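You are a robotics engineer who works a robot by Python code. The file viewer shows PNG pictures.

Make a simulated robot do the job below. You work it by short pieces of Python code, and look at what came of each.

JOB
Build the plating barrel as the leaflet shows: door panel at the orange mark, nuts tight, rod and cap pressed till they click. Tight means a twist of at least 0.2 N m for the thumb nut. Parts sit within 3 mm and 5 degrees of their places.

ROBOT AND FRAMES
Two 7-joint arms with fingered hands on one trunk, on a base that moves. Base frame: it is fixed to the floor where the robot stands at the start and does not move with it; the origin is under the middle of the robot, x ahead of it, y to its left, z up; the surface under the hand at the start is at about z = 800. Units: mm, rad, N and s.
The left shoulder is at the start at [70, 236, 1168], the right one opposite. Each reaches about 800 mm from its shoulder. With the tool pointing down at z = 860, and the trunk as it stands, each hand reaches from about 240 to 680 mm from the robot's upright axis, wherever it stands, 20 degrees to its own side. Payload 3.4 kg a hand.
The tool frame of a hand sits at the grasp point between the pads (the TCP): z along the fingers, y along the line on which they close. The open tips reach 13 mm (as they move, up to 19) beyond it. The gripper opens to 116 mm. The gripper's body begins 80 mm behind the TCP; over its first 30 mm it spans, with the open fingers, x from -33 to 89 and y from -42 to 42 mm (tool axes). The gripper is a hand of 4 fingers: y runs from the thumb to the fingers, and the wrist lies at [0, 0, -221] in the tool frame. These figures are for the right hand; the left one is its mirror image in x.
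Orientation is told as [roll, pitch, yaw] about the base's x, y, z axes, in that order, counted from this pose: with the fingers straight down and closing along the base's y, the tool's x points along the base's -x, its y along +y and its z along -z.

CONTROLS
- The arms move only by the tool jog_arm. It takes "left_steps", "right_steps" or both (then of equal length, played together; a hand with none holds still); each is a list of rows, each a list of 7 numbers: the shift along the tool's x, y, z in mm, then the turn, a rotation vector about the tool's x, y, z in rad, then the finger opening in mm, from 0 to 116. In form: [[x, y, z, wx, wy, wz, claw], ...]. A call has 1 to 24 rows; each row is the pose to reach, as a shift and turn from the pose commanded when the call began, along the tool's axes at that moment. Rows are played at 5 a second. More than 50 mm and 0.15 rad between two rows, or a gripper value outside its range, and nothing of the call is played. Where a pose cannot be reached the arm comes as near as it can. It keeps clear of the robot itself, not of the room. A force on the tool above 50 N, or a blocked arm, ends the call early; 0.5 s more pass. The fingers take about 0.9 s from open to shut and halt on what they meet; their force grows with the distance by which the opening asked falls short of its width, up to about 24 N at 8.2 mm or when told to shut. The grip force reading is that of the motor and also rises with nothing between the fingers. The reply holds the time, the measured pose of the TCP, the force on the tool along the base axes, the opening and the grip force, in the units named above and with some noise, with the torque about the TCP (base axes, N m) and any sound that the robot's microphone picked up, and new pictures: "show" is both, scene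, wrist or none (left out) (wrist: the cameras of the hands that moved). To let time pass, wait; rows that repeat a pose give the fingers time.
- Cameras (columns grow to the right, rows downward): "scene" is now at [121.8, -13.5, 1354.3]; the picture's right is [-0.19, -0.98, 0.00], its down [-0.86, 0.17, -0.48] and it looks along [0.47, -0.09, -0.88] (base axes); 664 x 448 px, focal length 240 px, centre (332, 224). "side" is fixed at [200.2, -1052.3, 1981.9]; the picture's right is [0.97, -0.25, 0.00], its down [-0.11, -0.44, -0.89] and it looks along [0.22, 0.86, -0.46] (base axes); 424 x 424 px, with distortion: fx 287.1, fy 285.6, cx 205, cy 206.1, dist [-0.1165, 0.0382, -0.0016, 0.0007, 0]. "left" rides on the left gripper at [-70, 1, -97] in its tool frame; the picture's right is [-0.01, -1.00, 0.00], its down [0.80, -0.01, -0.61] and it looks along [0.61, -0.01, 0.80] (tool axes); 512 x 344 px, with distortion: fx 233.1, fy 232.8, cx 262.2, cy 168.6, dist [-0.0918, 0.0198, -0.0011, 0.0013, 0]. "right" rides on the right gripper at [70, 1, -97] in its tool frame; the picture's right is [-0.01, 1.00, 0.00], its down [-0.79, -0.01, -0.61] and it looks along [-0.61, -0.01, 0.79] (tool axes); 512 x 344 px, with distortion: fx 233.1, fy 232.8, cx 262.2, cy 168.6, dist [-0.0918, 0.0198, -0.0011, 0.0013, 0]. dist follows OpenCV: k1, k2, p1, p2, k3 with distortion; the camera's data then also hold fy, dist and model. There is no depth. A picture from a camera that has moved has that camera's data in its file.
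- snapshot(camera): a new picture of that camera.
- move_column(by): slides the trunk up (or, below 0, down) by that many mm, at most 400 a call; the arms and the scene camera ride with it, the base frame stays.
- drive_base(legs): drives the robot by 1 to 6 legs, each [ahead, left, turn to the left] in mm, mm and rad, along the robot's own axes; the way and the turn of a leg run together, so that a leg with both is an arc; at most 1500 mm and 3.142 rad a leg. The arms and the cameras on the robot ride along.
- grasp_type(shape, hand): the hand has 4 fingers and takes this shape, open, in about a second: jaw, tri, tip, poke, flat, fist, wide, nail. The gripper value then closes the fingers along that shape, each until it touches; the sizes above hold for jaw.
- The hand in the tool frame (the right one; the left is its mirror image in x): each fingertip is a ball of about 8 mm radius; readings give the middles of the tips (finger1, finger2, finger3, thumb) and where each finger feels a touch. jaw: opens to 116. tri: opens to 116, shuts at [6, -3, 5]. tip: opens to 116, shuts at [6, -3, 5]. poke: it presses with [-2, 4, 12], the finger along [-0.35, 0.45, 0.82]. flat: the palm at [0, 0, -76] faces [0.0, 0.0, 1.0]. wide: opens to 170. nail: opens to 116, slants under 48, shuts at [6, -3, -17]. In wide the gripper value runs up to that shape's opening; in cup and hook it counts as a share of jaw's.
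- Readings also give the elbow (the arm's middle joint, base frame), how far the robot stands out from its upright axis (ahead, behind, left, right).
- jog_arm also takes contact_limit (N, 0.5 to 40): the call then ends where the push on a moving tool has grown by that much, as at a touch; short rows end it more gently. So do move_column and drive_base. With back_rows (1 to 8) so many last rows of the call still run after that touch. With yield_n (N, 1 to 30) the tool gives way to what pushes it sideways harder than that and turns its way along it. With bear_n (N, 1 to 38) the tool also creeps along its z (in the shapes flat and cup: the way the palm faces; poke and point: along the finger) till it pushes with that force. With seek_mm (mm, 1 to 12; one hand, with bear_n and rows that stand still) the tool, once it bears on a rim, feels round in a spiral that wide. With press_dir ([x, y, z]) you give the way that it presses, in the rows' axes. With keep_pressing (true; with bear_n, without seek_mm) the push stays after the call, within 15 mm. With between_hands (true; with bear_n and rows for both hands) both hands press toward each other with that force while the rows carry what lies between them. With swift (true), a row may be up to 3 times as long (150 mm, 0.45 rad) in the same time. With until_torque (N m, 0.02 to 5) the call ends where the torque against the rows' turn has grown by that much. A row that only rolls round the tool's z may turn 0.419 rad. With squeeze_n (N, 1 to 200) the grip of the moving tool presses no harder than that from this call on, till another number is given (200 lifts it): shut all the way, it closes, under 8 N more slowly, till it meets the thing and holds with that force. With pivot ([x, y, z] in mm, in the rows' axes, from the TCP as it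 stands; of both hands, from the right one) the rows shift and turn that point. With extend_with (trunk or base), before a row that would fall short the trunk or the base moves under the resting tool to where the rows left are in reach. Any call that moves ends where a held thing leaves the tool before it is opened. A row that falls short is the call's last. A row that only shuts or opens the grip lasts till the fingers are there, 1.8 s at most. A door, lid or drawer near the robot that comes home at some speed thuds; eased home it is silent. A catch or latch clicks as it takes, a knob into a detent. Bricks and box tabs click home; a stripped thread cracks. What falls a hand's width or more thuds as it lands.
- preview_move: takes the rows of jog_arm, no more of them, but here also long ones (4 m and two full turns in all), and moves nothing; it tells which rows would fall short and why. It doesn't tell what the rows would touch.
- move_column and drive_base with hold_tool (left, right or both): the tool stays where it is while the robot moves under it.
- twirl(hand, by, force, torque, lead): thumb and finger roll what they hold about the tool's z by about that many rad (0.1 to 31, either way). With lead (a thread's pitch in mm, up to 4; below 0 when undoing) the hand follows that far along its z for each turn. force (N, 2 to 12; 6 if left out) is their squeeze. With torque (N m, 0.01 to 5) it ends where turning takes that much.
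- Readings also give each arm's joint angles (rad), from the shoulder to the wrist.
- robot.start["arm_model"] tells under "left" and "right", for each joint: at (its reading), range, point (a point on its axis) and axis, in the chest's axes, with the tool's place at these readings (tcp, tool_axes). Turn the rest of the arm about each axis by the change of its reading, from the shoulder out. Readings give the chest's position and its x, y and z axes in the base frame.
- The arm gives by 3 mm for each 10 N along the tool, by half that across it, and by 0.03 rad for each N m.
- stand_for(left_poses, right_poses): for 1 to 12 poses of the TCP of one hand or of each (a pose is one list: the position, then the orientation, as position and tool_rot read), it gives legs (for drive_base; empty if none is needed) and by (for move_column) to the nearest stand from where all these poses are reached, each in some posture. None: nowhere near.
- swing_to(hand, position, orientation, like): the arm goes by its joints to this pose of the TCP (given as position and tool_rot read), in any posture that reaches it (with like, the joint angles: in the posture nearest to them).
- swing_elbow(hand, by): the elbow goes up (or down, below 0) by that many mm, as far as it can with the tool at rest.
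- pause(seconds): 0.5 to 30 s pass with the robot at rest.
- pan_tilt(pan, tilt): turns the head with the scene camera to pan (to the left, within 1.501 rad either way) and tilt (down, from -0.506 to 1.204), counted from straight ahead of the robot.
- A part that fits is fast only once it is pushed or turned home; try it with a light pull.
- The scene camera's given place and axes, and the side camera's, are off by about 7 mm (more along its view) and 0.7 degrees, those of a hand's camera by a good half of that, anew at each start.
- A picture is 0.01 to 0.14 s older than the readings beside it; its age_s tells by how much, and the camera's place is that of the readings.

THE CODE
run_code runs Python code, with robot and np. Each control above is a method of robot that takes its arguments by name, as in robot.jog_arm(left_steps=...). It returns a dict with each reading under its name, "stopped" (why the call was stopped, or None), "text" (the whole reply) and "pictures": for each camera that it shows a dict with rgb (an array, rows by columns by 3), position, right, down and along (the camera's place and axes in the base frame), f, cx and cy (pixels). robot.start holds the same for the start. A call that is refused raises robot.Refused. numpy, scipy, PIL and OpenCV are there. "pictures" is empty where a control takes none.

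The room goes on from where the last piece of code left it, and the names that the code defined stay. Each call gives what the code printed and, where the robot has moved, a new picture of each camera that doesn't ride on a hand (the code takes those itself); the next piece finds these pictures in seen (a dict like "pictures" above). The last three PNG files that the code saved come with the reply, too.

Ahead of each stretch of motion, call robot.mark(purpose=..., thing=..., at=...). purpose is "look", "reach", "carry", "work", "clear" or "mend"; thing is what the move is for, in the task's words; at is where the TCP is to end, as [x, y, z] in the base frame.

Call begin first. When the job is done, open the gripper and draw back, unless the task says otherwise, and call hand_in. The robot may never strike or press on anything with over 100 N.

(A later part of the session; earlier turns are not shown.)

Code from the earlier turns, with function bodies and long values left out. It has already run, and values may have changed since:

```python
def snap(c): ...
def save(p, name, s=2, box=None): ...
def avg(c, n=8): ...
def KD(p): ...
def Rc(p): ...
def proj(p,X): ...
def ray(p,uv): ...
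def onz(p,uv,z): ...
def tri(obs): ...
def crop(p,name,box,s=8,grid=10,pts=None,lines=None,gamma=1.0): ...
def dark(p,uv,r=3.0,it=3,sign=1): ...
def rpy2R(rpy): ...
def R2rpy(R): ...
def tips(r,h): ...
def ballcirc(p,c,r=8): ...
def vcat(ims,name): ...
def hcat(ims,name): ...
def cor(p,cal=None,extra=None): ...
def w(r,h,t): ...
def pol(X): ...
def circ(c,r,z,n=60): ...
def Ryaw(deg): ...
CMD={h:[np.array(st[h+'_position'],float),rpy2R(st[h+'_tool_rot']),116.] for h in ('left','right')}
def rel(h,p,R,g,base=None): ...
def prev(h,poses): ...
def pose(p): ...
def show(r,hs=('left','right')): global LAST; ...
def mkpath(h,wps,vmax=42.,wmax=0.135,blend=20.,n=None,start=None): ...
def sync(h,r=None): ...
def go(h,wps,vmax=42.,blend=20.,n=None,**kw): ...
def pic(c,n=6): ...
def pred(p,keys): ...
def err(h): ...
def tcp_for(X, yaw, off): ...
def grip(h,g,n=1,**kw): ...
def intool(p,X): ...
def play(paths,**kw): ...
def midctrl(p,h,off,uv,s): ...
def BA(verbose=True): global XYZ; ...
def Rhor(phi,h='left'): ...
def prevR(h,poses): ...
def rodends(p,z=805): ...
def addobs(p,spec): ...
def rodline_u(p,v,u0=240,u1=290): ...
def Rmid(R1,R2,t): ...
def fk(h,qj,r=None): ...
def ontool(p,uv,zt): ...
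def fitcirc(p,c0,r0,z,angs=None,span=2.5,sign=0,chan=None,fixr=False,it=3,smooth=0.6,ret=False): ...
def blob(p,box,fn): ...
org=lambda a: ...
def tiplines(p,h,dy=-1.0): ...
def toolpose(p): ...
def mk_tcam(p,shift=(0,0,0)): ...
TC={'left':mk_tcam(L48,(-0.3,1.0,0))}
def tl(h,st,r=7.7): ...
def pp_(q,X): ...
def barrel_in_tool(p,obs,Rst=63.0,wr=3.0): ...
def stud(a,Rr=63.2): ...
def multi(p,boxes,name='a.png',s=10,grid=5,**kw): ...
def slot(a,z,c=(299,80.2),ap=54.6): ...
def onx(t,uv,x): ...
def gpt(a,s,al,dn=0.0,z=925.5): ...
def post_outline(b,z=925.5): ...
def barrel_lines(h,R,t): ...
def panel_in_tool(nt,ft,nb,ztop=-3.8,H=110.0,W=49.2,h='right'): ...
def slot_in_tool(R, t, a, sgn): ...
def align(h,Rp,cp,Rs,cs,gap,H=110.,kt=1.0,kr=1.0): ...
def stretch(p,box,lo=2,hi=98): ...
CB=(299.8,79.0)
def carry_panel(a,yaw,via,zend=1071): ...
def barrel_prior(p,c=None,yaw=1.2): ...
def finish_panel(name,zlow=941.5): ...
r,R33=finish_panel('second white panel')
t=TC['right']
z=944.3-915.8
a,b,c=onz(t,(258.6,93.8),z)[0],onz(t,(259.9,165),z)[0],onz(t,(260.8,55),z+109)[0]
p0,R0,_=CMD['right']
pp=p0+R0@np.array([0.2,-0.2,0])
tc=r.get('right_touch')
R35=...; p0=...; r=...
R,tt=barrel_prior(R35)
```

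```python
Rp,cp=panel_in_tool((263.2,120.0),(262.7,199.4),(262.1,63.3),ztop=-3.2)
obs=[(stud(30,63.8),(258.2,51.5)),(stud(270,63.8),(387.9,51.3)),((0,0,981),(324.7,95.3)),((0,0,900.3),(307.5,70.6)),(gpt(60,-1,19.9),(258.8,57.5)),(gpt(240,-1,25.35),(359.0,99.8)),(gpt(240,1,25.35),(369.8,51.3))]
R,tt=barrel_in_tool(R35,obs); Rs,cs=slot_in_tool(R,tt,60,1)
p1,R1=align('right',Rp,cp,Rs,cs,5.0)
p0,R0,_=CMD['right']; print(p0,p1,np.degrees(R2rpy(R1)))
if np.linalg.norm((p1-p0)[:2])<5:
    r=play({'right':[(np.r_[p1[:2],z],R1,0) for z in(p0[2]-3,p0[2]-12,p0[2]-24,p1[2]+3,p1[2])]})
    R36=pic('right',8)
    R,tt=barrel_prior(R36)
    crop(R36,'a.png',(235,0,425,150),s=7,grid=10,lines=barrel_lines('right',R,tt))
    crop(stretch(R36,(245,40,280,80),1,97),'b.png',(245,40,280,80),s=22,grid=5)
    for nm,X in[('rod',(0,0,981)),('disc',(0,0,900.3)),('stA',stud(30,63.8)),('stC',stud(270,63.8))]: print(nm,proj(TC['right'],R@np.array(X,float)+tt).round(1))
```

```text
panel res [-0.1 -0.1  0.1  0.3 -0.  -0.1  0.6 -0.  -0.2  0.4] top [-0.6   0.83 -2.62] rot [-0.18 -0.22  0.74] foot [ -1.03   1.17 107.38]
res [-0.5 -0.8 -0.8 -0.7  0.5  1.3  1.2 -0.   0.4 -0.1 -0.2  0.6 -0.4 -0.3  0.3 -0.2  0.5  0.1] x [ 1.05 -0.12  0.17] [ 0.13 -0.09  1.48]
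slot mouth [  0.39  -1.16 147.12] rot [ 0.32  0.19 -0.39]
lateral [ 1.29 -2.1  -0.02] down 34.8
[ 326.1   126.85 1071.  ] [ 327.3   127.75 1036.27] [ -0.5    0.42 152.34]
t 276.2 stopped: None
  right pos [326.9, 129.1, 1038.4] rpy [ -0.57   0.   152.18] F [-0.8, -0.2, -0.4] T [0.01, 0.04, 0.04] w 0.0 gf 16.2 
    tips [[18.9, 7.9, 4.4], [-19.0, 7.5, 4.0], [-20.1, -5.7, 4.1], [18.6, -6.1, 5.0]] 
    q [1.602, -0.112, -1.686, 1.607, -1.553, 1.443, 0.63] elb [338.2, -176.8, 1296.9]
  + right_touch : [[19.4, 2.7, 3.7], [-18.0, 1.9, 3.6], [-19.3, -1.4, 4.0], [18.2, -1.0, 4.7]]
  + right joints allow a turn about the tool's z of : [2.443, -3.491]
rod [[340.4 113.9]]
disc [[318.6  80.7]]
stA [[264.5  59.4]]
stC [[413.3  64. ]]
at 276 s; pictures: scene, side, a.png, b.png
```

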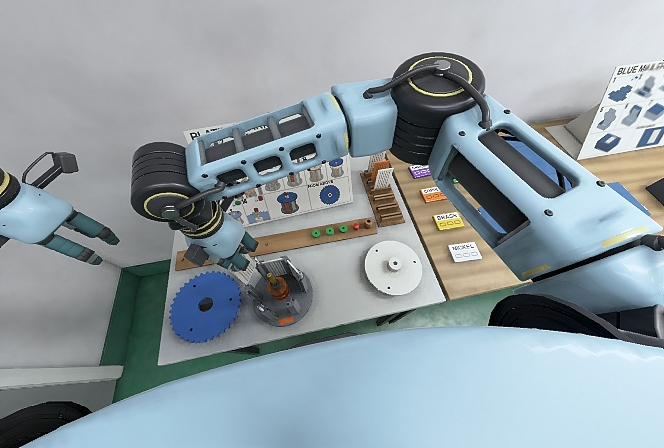

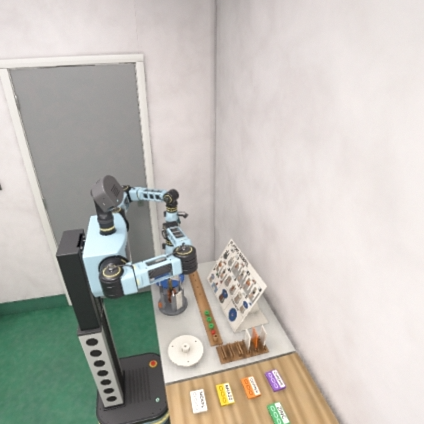

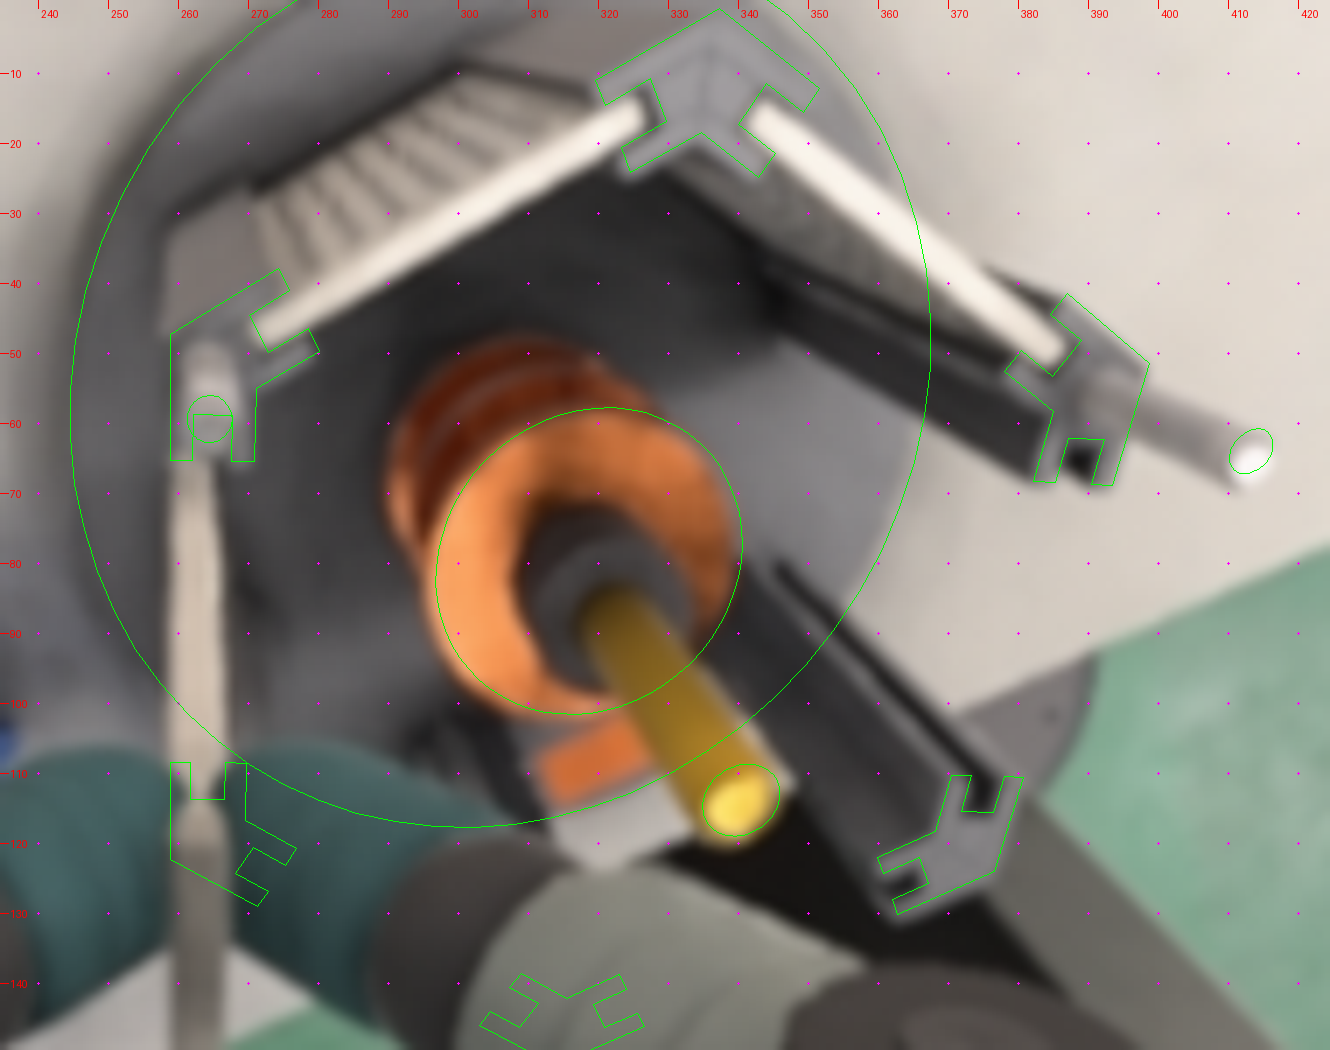

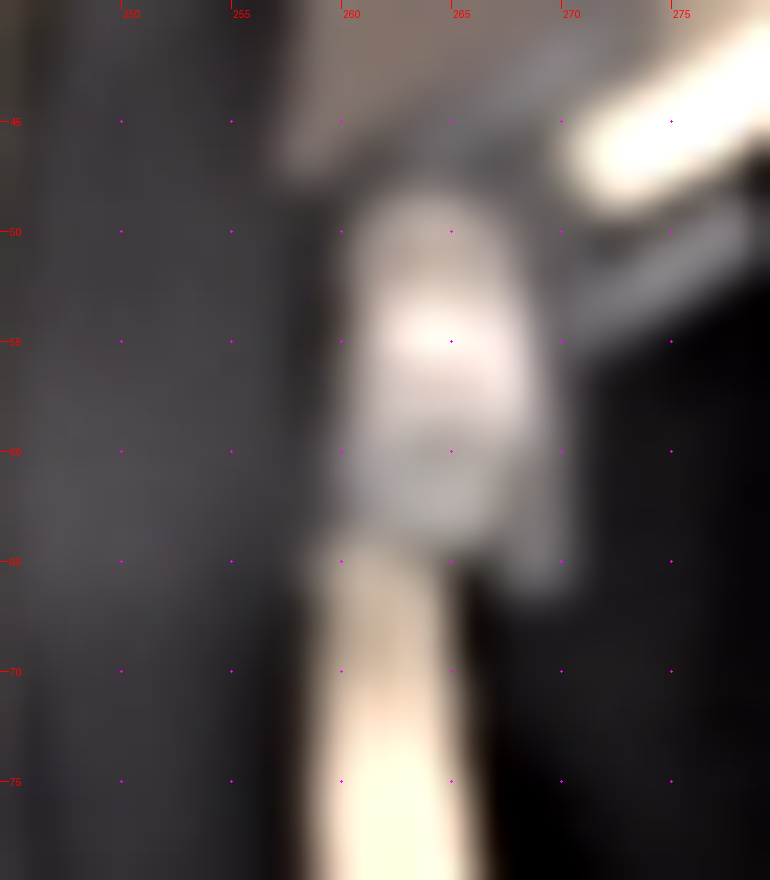

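```python
obs=[(stud(30,63.8),(264.3,61.2)),(stud(270,63.8),(413.2,65.5)),((0,0,981),(339.9,114.6)),((0,0,900.3),(317.6,81.5)),(gpt(60,-1,19.9),(264.3,66.7)),(gpt(240,-1,25.35),(374.2,116.0)),(gpt(240,1,25.35),(389.4,63.2))]
R,tt=barrel_in_tool(R36,obs); Rs,cs=slot_in_tool(R,tt,60,1)
p1,R1=align('right',Rp,cp,Rs,cs,2.5,kr=0,kt=0.85)
p0,R0,_=CMD['right']; print(p0,p1)
r=play({'right':[(np.r_[p1[:2],p0[2]-1.5],R0,0),(p1,R0,0),(p1,R0,0)]})
R37=pic('right',8)
crop(stretch(R37,(245,40,280,80),1,97),'b.png',(245,40,280,80),s=22,grid=5)
```

```text
res [-0.5 -0.6 -0.6 -0.9  0.5  1.3  1.4  0.2  0.2 -0.2 -0.7  0.6 -0.1 -0.2  0.2 -0.2  0.5  0.6] x [0.63 0.72 0.91] [ 0.08 -0.11  1.32]
slot mouth [ -0.51   3.19 113.68] rot [-0.45  0.06  0.86]
lateral [ 0.51  1.97 -0.02] down 3.8
[ 327.3   127.75 1036.27] [ 326.93  126.06 1032.46]
t 276.9 stopped: None
  right pos [327.8, 126.2, 1033.4] rpy [ -0.57   0.   152.18] F [-0.7, 0.2, -0.1] T [0.02, 0.0, 0.01] w 0.0 gf 15.6 
    tips [[18.9, 7.9, 4.4], [-19.0, 7.5, 4.0], [-20.1, -5.7, 4.1], [18.6, -6.1, 5.0]] 
    q [1.595, -0.103, -1.695, 1.616, -1.562, 1.436, 0.634] elb [339.4, -180.4, 1295.0]
  + right_touch : [[18.1, 2.8, 3.8], [-18.2, 2.1, 4.1], [-18.9, -1.9, 3.6], [18.9, -0.9, 4.2]]
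  + right joints allow a turn about the tool's z of : [2.443, -3.491]
at 277 s; pictures: scene, side, b.png
```

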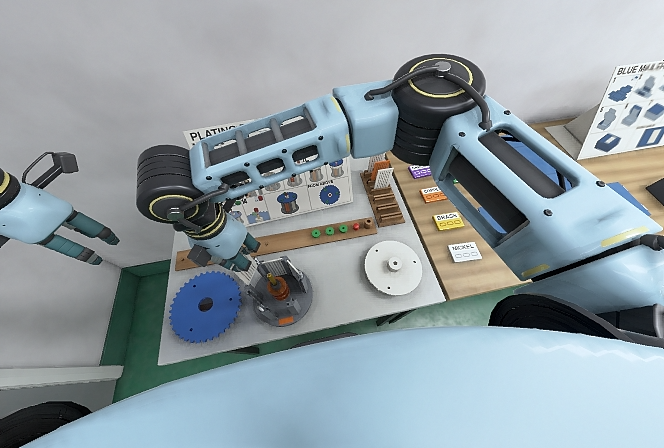

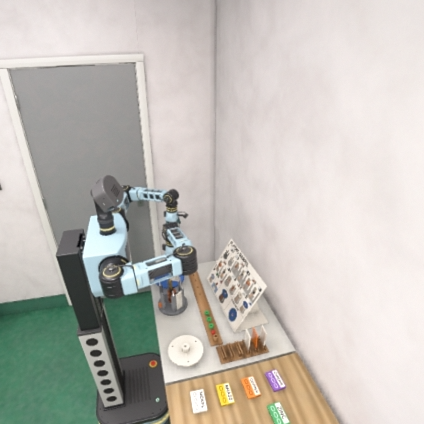

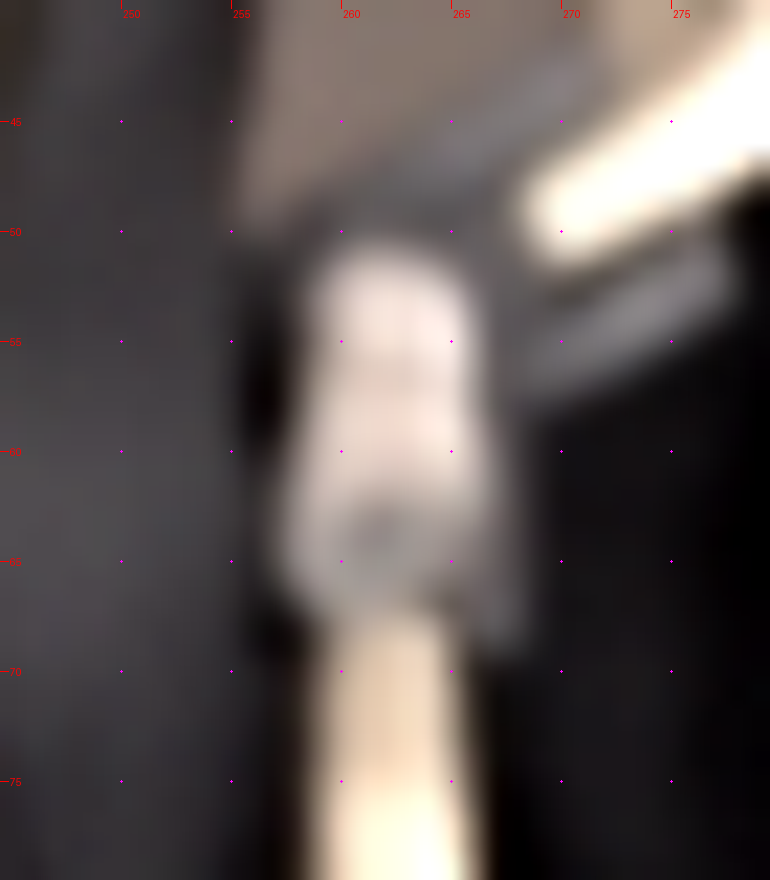

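```python
p0,R0,_=CMD['right']; pp=p0+R0@np.array([-0.3,0,0])
r=play({'right':[(pp+[0,0,-dz],R0,0) for dz in(1,2.5,4.5,7,11)]},contact_limit=2.5)
R38=None
if r['stopped'] is None and r['right_ft_force'][2]<1.5:
    r,R38=finish_panel('third white panel',941)
if R38 is not None:
    crop(R38,'b.png',(215,20,395,190),s=5,grid=10)
    robot.mark(purpose='reach',thing='fourth white panel',at=[585,-285,913])
    r=go('right',[((350,85,1018),146,16),((470,-160,1015),110,16),((578,-278,995),90,15),((585.6,-286,943),90,14)],vmax=44,blend=35)
    R39=pic('right',6)
    crop(R39,'a.png',(150,20,330,200),s=6,grid=10,gamma=1.3)
```

```text
t 278.3 stopped: None
  right pos [326.5, 127.3, 1023.1] rpy [ -0.57   0.   152.18] F [0.8, 0.6, -0.4] T [-0.04, -0.02, -0.03] w 0.0 gf 16.2 
    tips [[18.9, 7.9, 4.4], [-19.0, 7.5, 4.0], [-20.1, -5.7, 4.1], [18.6, -6.1, 5.0]] 
    q [1.578, -0.11, -1.717, 1.611, -1.58, 1.417, 0.637] elb [337.7, -176.8, 1290.1]
  + right_touch : [[18.9, 3.3, 3.4], [-18.0, 2.8, 3.7], [-19.1, -3.1, 3.9], [19.8, -0.9, 3.6]]
  + right joints allow a turn about the tool's z of : [2.269, -3.491]
t 282.0 stopped: None
  right pos [327.5, 125.3, 941.4] rpy [ -0.57   0.   152.18] F [-0.1, -0.4, -0.3] T [0.01, 0.02, -0.01] w 0.0 gf 15.8 
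    tips [[18.9, 7.9, 4.4], [-18.1, 6.9, 3.8], [-20.1, -5.7, 4.1], [18.6, -6.1, 5.0]] 
    q [1.449, -0.145, -1.861, 1.525, -1.693, 1.286, 0.621] elb [334.3, -169.1, 1251.7]
  + right_touch : [[18.9, 2.9, 4.0], [-18.0, 2.4, 4.3], [-19.6, -2.1, 4.6], [19.4, -0.8, 4.5]]
  + right joints allow a turn about the tool's z of : [2.443, -3.491]
t 284.2 stopped: None
  right pos [329.5, 127.1, 1000.0] rpy [ -0.69   0.   152.18] F [-0.5, 0.0, 0.4] T [-0.02, 0.01, 0.01] w 15.3 gf 0.1 
    tips [[19.2, 15.9, 4.9], [-18.6, 15.9, 4.4], [-18.6, -16.4, 5.8], [18.9, -16.8, 4.4]] 
    q [1.545, -0.115, -1.756, 1.592, -1.613, 1.381, 0.628] elb [337.0, -175.7, 1280.6]
  + right joints allow a turn about the tool's z of : [2.443, -3.491]
t 287.5 stopped: None
  right pos [583.2, -285.3, 942.5] rpy [ 0.29 -0.34 90.01] F [-0.3, 0.1, -0.1] T [-0.02, 0.02, -0.02] w 14.0 gf 0.0 
    tips [[18.7, 15.3, 5.1], [-19.4, 14.7, 3.3], [-19.3, -14.7, 4.8], [18.8, -15.0, 4.8]] 
    q [1.422, 0.63, -1.759, 1.026, -1.524, 1.272, 0.398] elb [304.8, -374.5, 1251.2]
  + right joints allow a turn about the tool's z of : [2.618, -3.316]
  cmd [ 585.6 -286.   943. ] [ 0.  0. 90.] err [-2.4  0.7 -0.5] [0.34 0.29 0.01]
at 287 s; pictures: scene, side, b.png, a.png
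```

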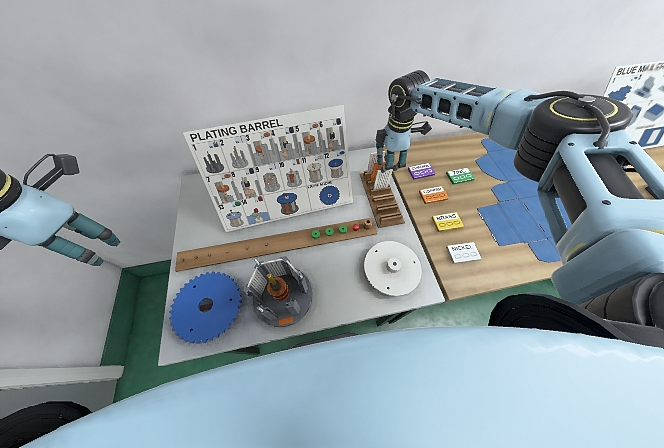

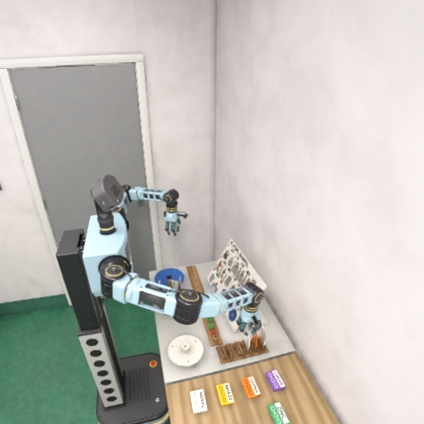

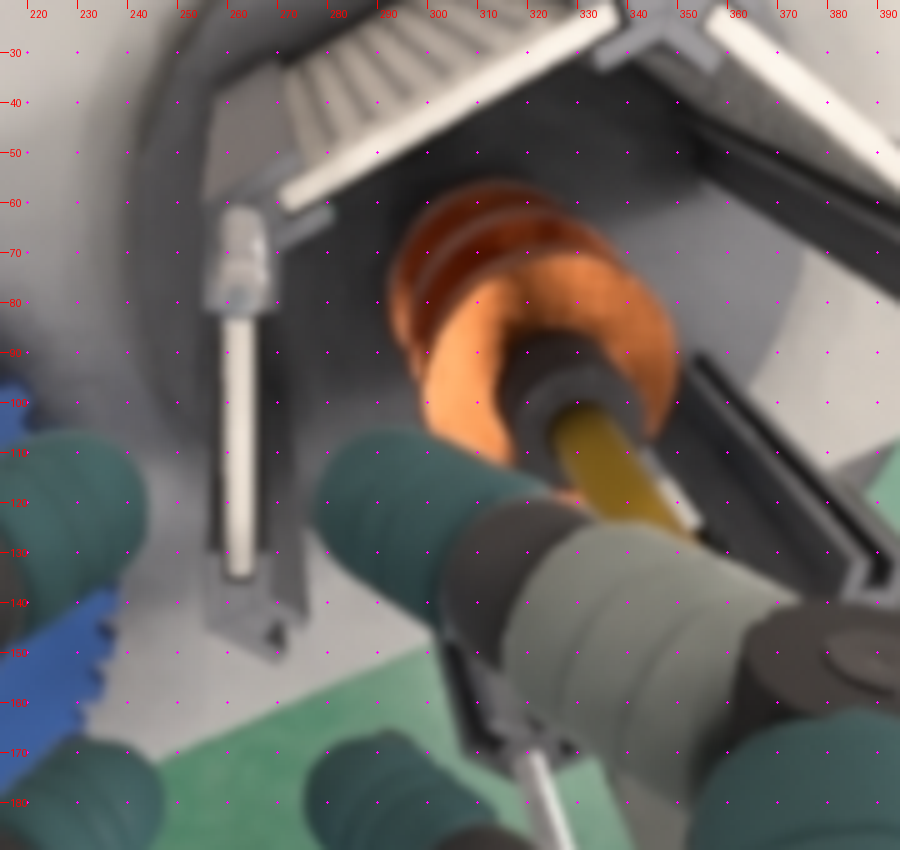

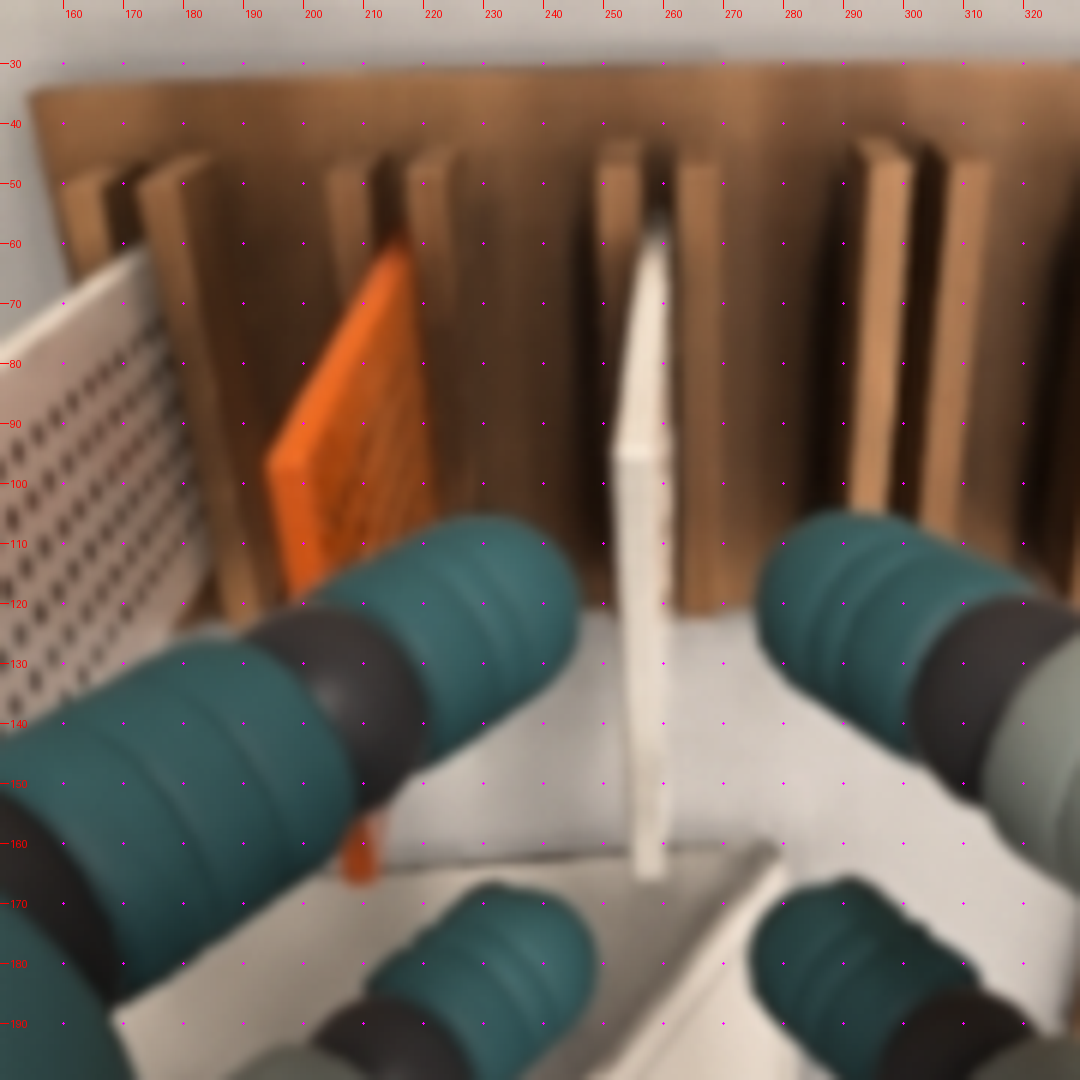

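```python
t=TC['right']; z=942.5-915.8
a,b,c=onz(t,(255.9,95.3),z)[0],onz(t,(257.8,166.3),z)[0],onz(t,(258.7,55),z+109)[0]; print(a.round(2),b.round(2),c.round(2),onz(t,(201.5,96.5),z).round(1))
p0,R0,_=CMD['right']
pp=p0+R0@np.array([0.3,-1.0,0])
print(prevR('right',[((580,-280,990),90),((450,-110,1080),62),(slot(121.2,1071,CB),31.2),(slot(121.2,941,CB),31.2)]))
r=play({'right':[(np.r_[pp[:2],z],R0,g) for z,g in((935,11),(925,11),(917,11),(913,11))]+[(np.r_[pp[:2],913],R0,0)]*2},squeeze_n=16)
ZT=r['right_position'][2]-915.8
R40=pic('right',3)
crop(R40,'a.png',(150,20,330,220),s=5,grid=10,gamma=1.3)
```

```text
[24.86 -2.48 26.7 ] [-23.41  -2.45  26.7 ] [ 24.75  -1.45 135.7 ] [[ 24.8 -32.3  26.7]]
every row is in reach
right fingertips at the last pose, as now bent (base frame): [[248.0, 129.0, 937.0], [280.0, 149.0, 938.0], [296.0, 123.0, 937.0], [263.0, 104.0, 937.0]]
t 289.8 stopped: None
  right pos [587.2, -286.4, 913.1] rpy [ 0.23 -0.23 90.13] F [0.2, -0.6, -0.2] T [0.03, -0.01, -0.03] w 0.6 gf 15.1 
    tips [[18.8, 8.1, 3.8], [-18.7, 8.2, 3.6], [-18.4, -7.0, 3.9], [18.4, -6.1, 4.4]] 
    q [1.363, 0.583, -1.761, 0.939, -1.527, 1.222, 0.365] elb [309.3, -362.2, 1239.9]
  + left_mean force : [0.03, -0.16, -0.36]
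  + right_mean force : [0.16, -0.31, 0.07]
  + right_touch : [[19.6, 3.2, 3.6], [-18.3, 2.3, 3.9], [-18.7, -1.4, 4.2], [18.9, -1.1, 4.1]]
  + right joints allow a turn about the tool's z of : [2.618, -3.316]
at 290 s; pictures: scene, side, a.png
```

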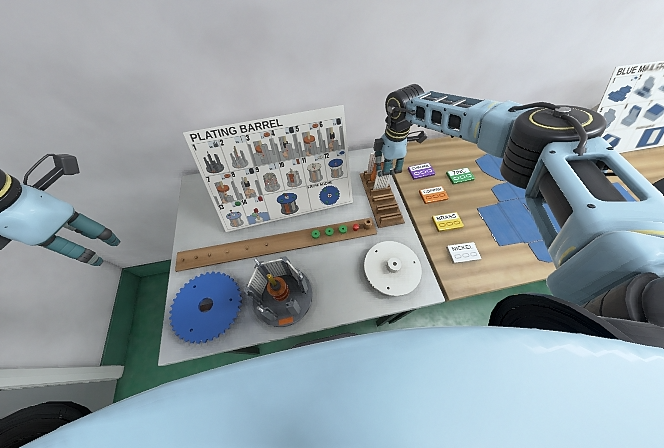

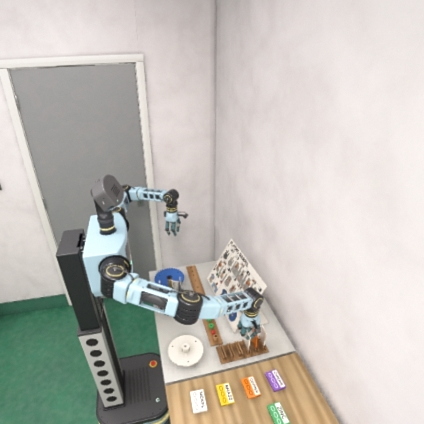

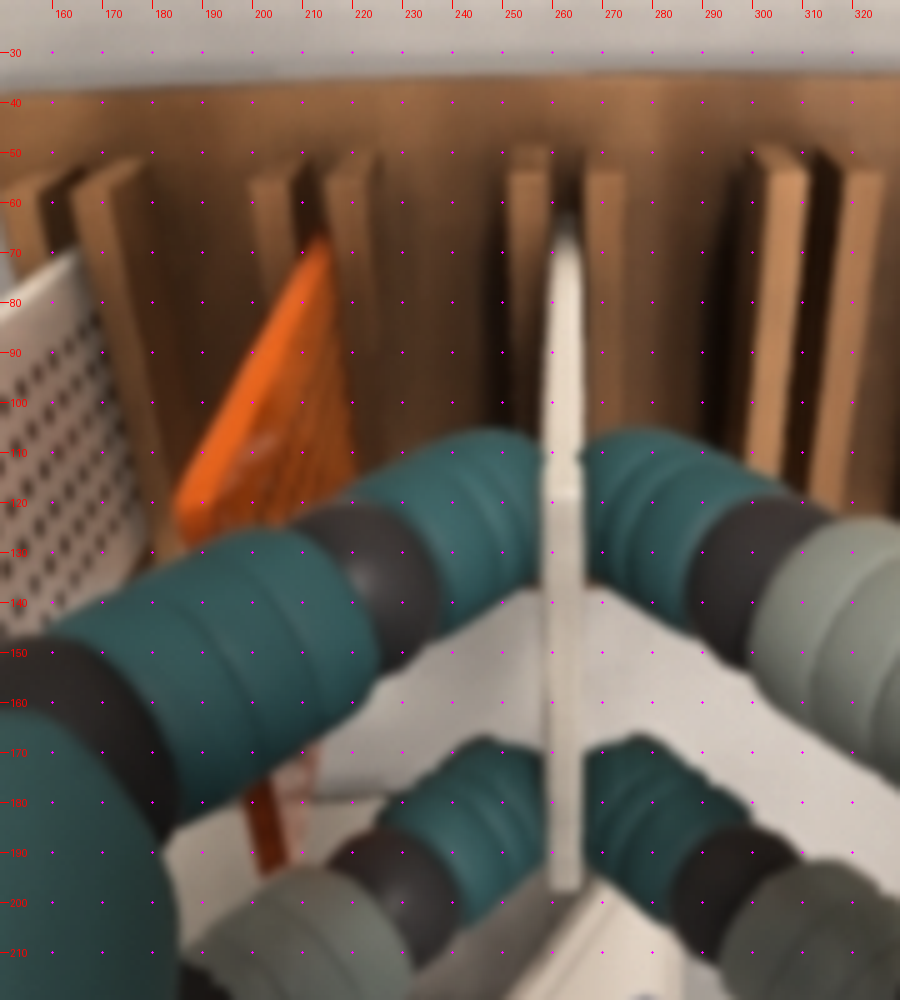

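```python
S=slot(121.2,1072,CB)
robot.mark(purpose='carry',thing='fourth white panel',at=[round(S[0]),round(S[1]),942])
p0=CMD['right'][0]
r=carry_panel(120,31.2,[((p0[0]-4,p0[1]+1,995),90,0),((440,-110,1100),62,0),((S[0]+6,S[1]-9,1110),33,0)],zend=1072)
R41=pic('right',8)
R,tt=barrel_prior(R41)
crop(R41,'a.png',(125,0,285,130),s=9,grid=10,lines=barrel_lines('right',R,tt))
multi(R41,[(245,30,275,75),(245,105,275,135),(245,185,275,210)],name='b.png',s=16)
for nm,X in[('rod',(0,0,981)),('disc',(0,0,900.3)),('stA',stud(30,63.8)),('stB',stud(150,63.8)),('stC',stud(270,63.8))]: print(nm,proj(TC['right'],R@np.array(X,float)+tt).round(1))
```

```text
t 294.7 stopped: None
  right pos [272.2, 127.6, 1073.7] rpy [ 0.23  0.29 31.28] F [0.5, 0.9, -0.6] T [-0.03, -0.03, -0.02] w 0.1 gf 15.7 
    tips [[18.8, 8.1, 3.8], [-19.6, 6.7, 3.3], [-18.4, -7.0, 3.9], [18.4, -6.1, 4.4]] 
    q [1.81, -0.141, -1.696, 1.761, -1.361, 1.37, 2.89] elb [330.1, -172.1, 1349.8]
  + right_touch : [[19.4, 3.3, 4.3], [-18.4, 2.6, 4.0], [-18.4, -1.9, 3.7], [18.7, -1.7, 4.0]]
  + right joints allow a turn about the tool's z of : [0.175, -5.76]
rod [[194.2  96.3]]
disc [[210.5  71.6]]
stA [[209.  147.1]]
stB [[258.9  49.6]]
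stC [[131.2  54.3]]
at 295 s; pictures: scene, side, a.png, b.png
```

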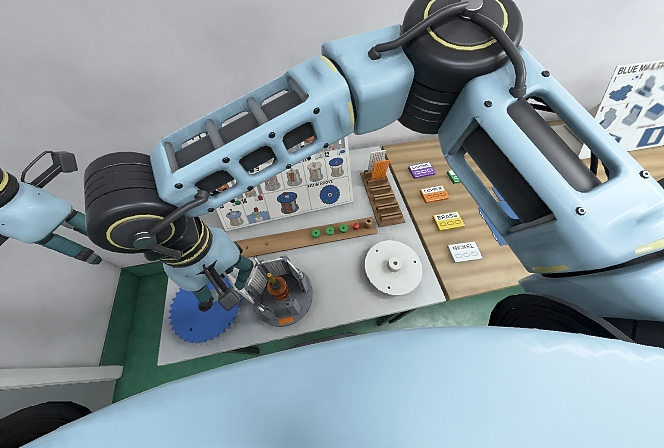

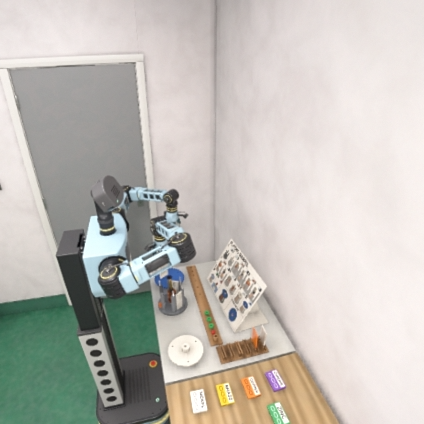

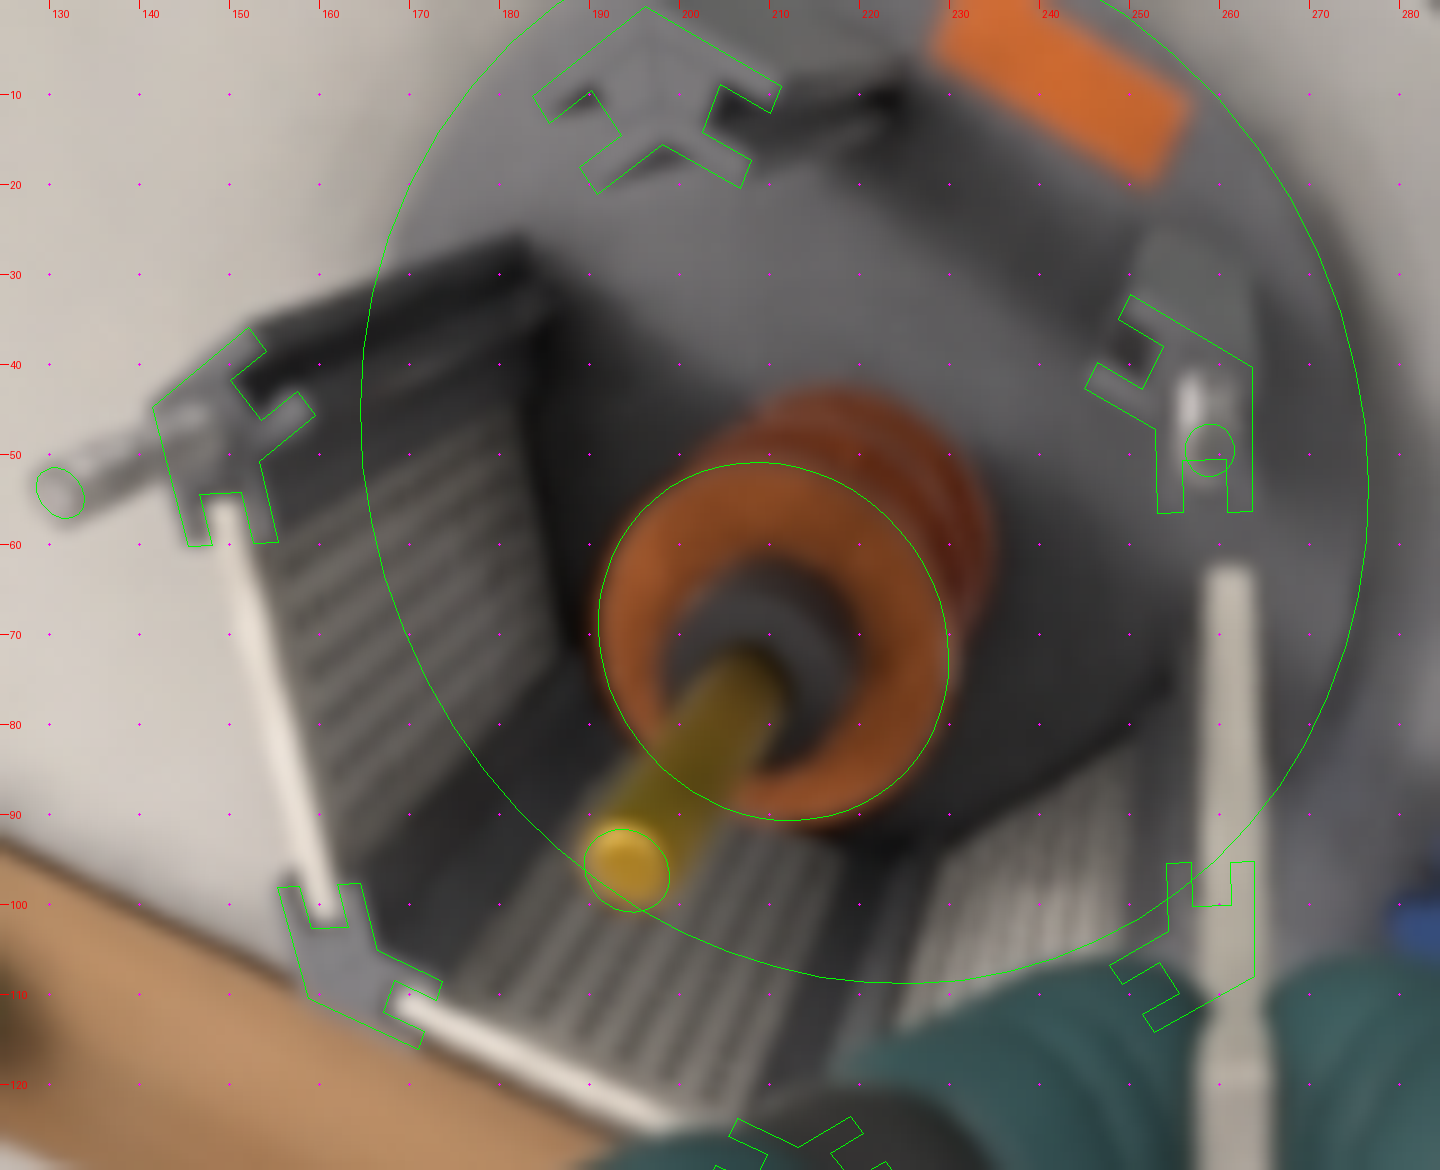

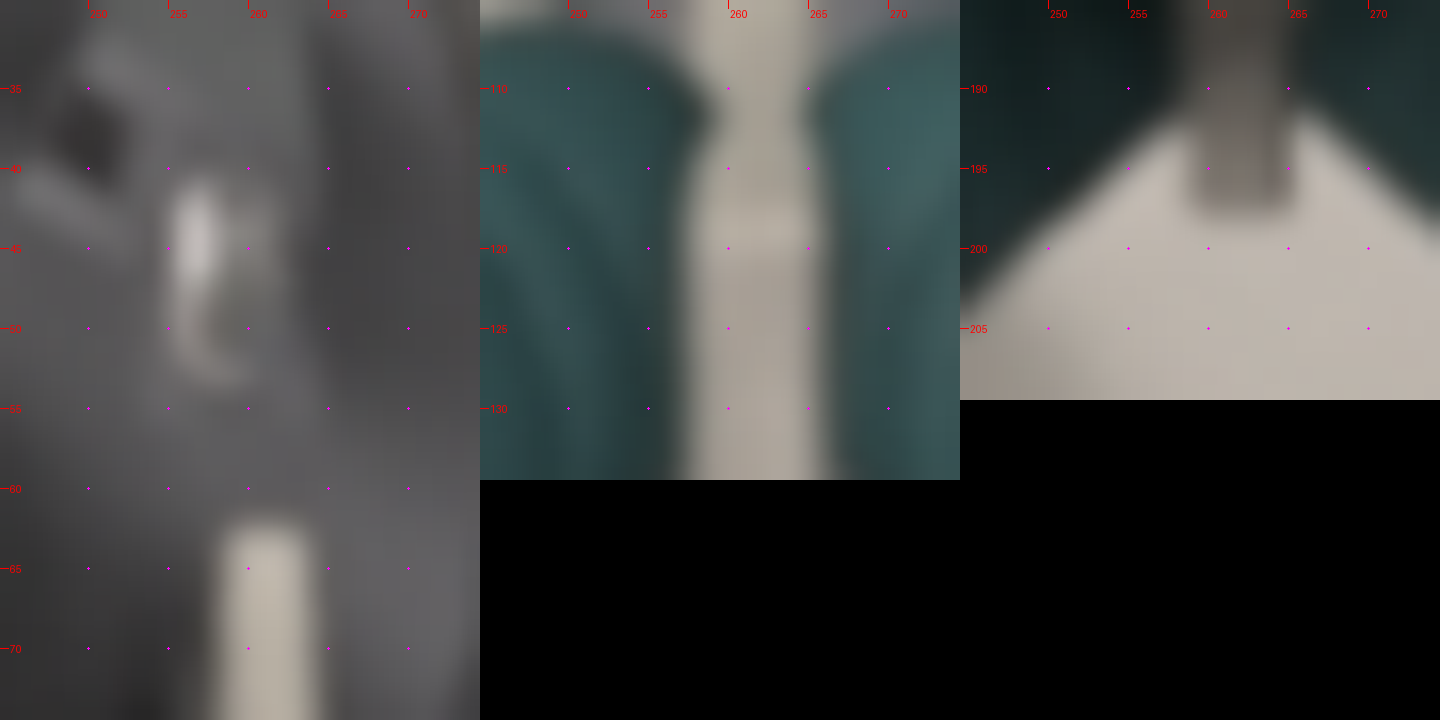

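```python
Rp,cp=panel_in_tool((261.7,120.4),(262.0,197.9),(261.2,62.2),ztop=-2.7)
obs=[(stud(150,63.8),(258.8,49.8)),(stud(270,63.8),(131.0,53.9)),((0,0,981),(193.8,95.2)),((0,0,900.3),(210.3,71.4)),(gpt(300,-1,25.35),(149.0,54.5)),(gpt(300,1,25.35),(161.0,102.4)),(gpt(180,-1,25.35),(252.2,40.0))]
R,tt=barrel_in_tool(R41,obs); Rs,cs=slot_in_tool(R,tt,120,1)
p1,R1=align('right',Rp,cp,Rs,cs,4.0,kt=0.8)
p0,R0,_=CMD['right']; print(p0,p1,np.degrees(R2rpy(R1)))
if np.linalg.norm((p1-p0)[:2])<5:
    r=play({'right':[(np.r_[p1[:2],z],R1,0) for z in(p0[2]-3,p0[2]-12,p0[2]-24,p1[2]+3,p1[2])]})
    R42=pic('right',8)
    R,tt=barrel_prior(R42)
    crop(R42,'a.png',(95,0,285,150),s=7,grid=10,lines=barrel_lines('right',R,tt))
    crop(stretch(R42,(240,40,275,80),1,93),'b.png',(240,40,275,80),s=22,grid=5)
    for nm,X in[('rod',(0,0,981)),('disc',(0,0,900.3)),('stB',stud(150,63.8)),('stC',stud(270,63.8)),('g300-',gpt(300,-1,25.35)),('g300+',gpt(300,1,25.35)),('g180-',gpt(180,-1,25.35))]: print(nm,proj(TC['right'],R@np.array(X,float)+tt).round(1))
```

```text
panel res [-0.  -0.4  0.   0.9 -0.  -0.2  1.5 -0.   0.4  0.3] top [-1.26  0.3  -1.2 ] rot [-0.14  0.47  0.44] foot [ -0.35   0.57 108.8 ]
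res [-0.3 -1.1  0.  -0.   0.1  1.4  0.   0.2 -0.3 -0.8 -0.1  0.1  0.4  0.5  0.3 -0.3  0.4  1.1] x [ 0.34 -1.94  1.65] [ 0.12 -0.14  1.17]
slot mouth [  0.94  -2.08 149.82] rot [ 0.2  -0.47  0.12]
lateral [ 1.62 -2.51  0.  ] down 37.0
[ 271.52  125.7  1072.  ] [ 269.92  122.98 1034.96] [-0.34 -0.94 31.52]
t 296.1 stopped: None
  right pos [270.7, 123.6, 1036.6] rpy [-0.11 -0.74 31.23] F [-0.2, 0.0, -0.5] T [0.05, 0.0, 0.06] w 0.1 gf 15.8 
    tips [[18.8, 8.1, 3.8], [-19.6, 6.7, 3.3], [-18.4, -7.0, 3.9], [18.4, -6.1, 4.4]] 
    q [1.77, -0.154, -1.778, 1.782, -1.44, 1.299, 2.923] elb [334.6, -168.6, 1334.3]
  + right_touch : [[18.1, 2.2, 4.3], [-19.8, 2.2, 3.9], [-18.9, -1.7, 3.7], [19.8, -0.6, 4.6]]
  + right joints allow a turn about the tool's z of : [0.0, -5.934]
rod [[187.3 117.1]]
disc [[207.7  81.9]]
stB [[263.3  61.7]]
stC [[113.8  67.2]]
g300- [[136.8  64.4]]
g300+ [[152.5 117.4]]
g180- [[255.6  48.6]]
at 296 s; pictures: scene, side, a.png, b.png
```

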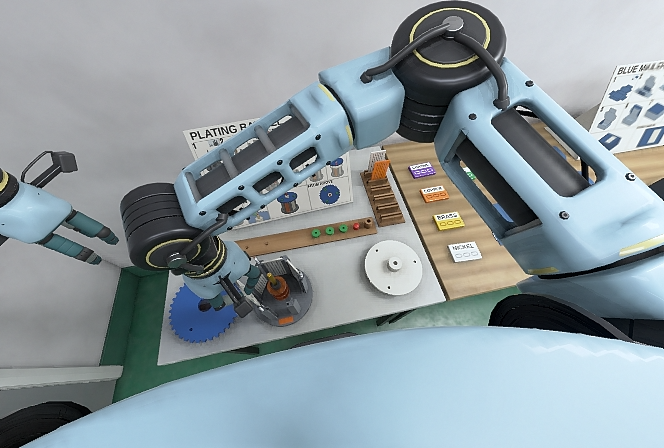

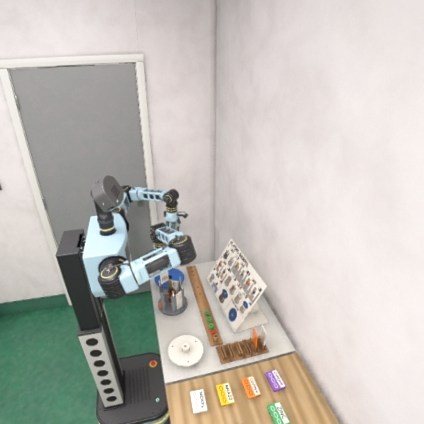

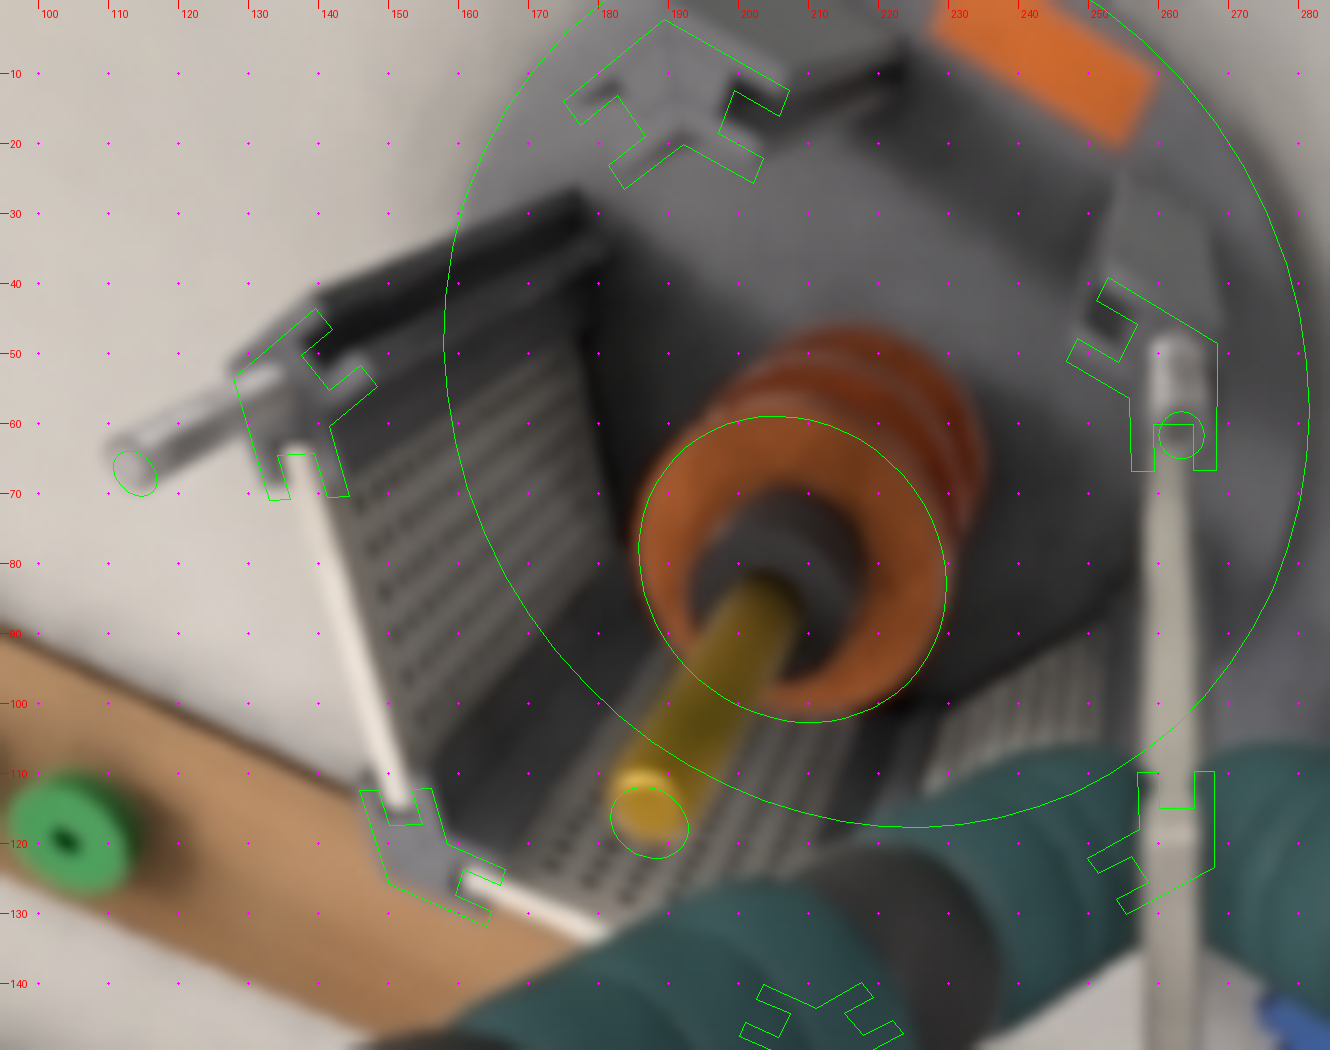

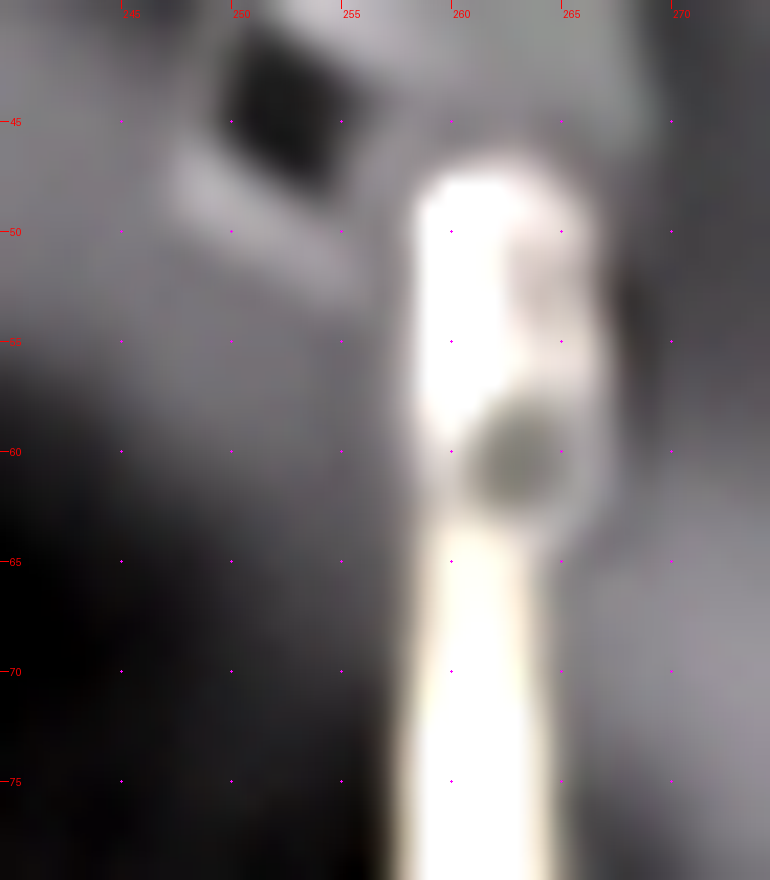

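```python
obs=[(stud(150,63.8),(262.9,60.0)),(stud(270,63.8),(113.0,66.0)),((0,0,981),(186.8,114.6)),((0,0,900.3),(207.2,80.6)),(gpt(300,-1,25.35),(136.7,62.8)),(gpt(300,1,25.35),(152.2,115.8)),(gpt(180,-1,25.35),(255.4,46.8))]
R,tt=barrel_in_tool(R42,obs); Rs,cs=slot_in_tool(R,tt,120,1)
print(proj(TC['right'],R@gpt(120,1,25.35)+tt))
p1,R1=align('right',Rp,cp,Rs,cs,0,kr=0)
p0,R0,_=CMD['right']; print(p0,p1)
```

```text
res [-0.  -0.6  0.5 -1.2 -0.1  1.4  0.5 -0.1 -0.7  0.1 -0.   0.6 -0.2  0.1  0.1  0.1  0.4  1.3] x [ 1.35 -1.94  1.93] [0.03 0.04 1.26]
slot mouth [  0.99   1.39 113.  ] rot [-0.16  0.77 -0.04]
[[261.88  58.45]]
lateral [ 1.29  0.81 -0.02] down 4.2
[ 269.92  122.98 1034.96] [ 268.41  122.99 1030.74]
at 296 s; pictures: none, as the robot has not moved
```

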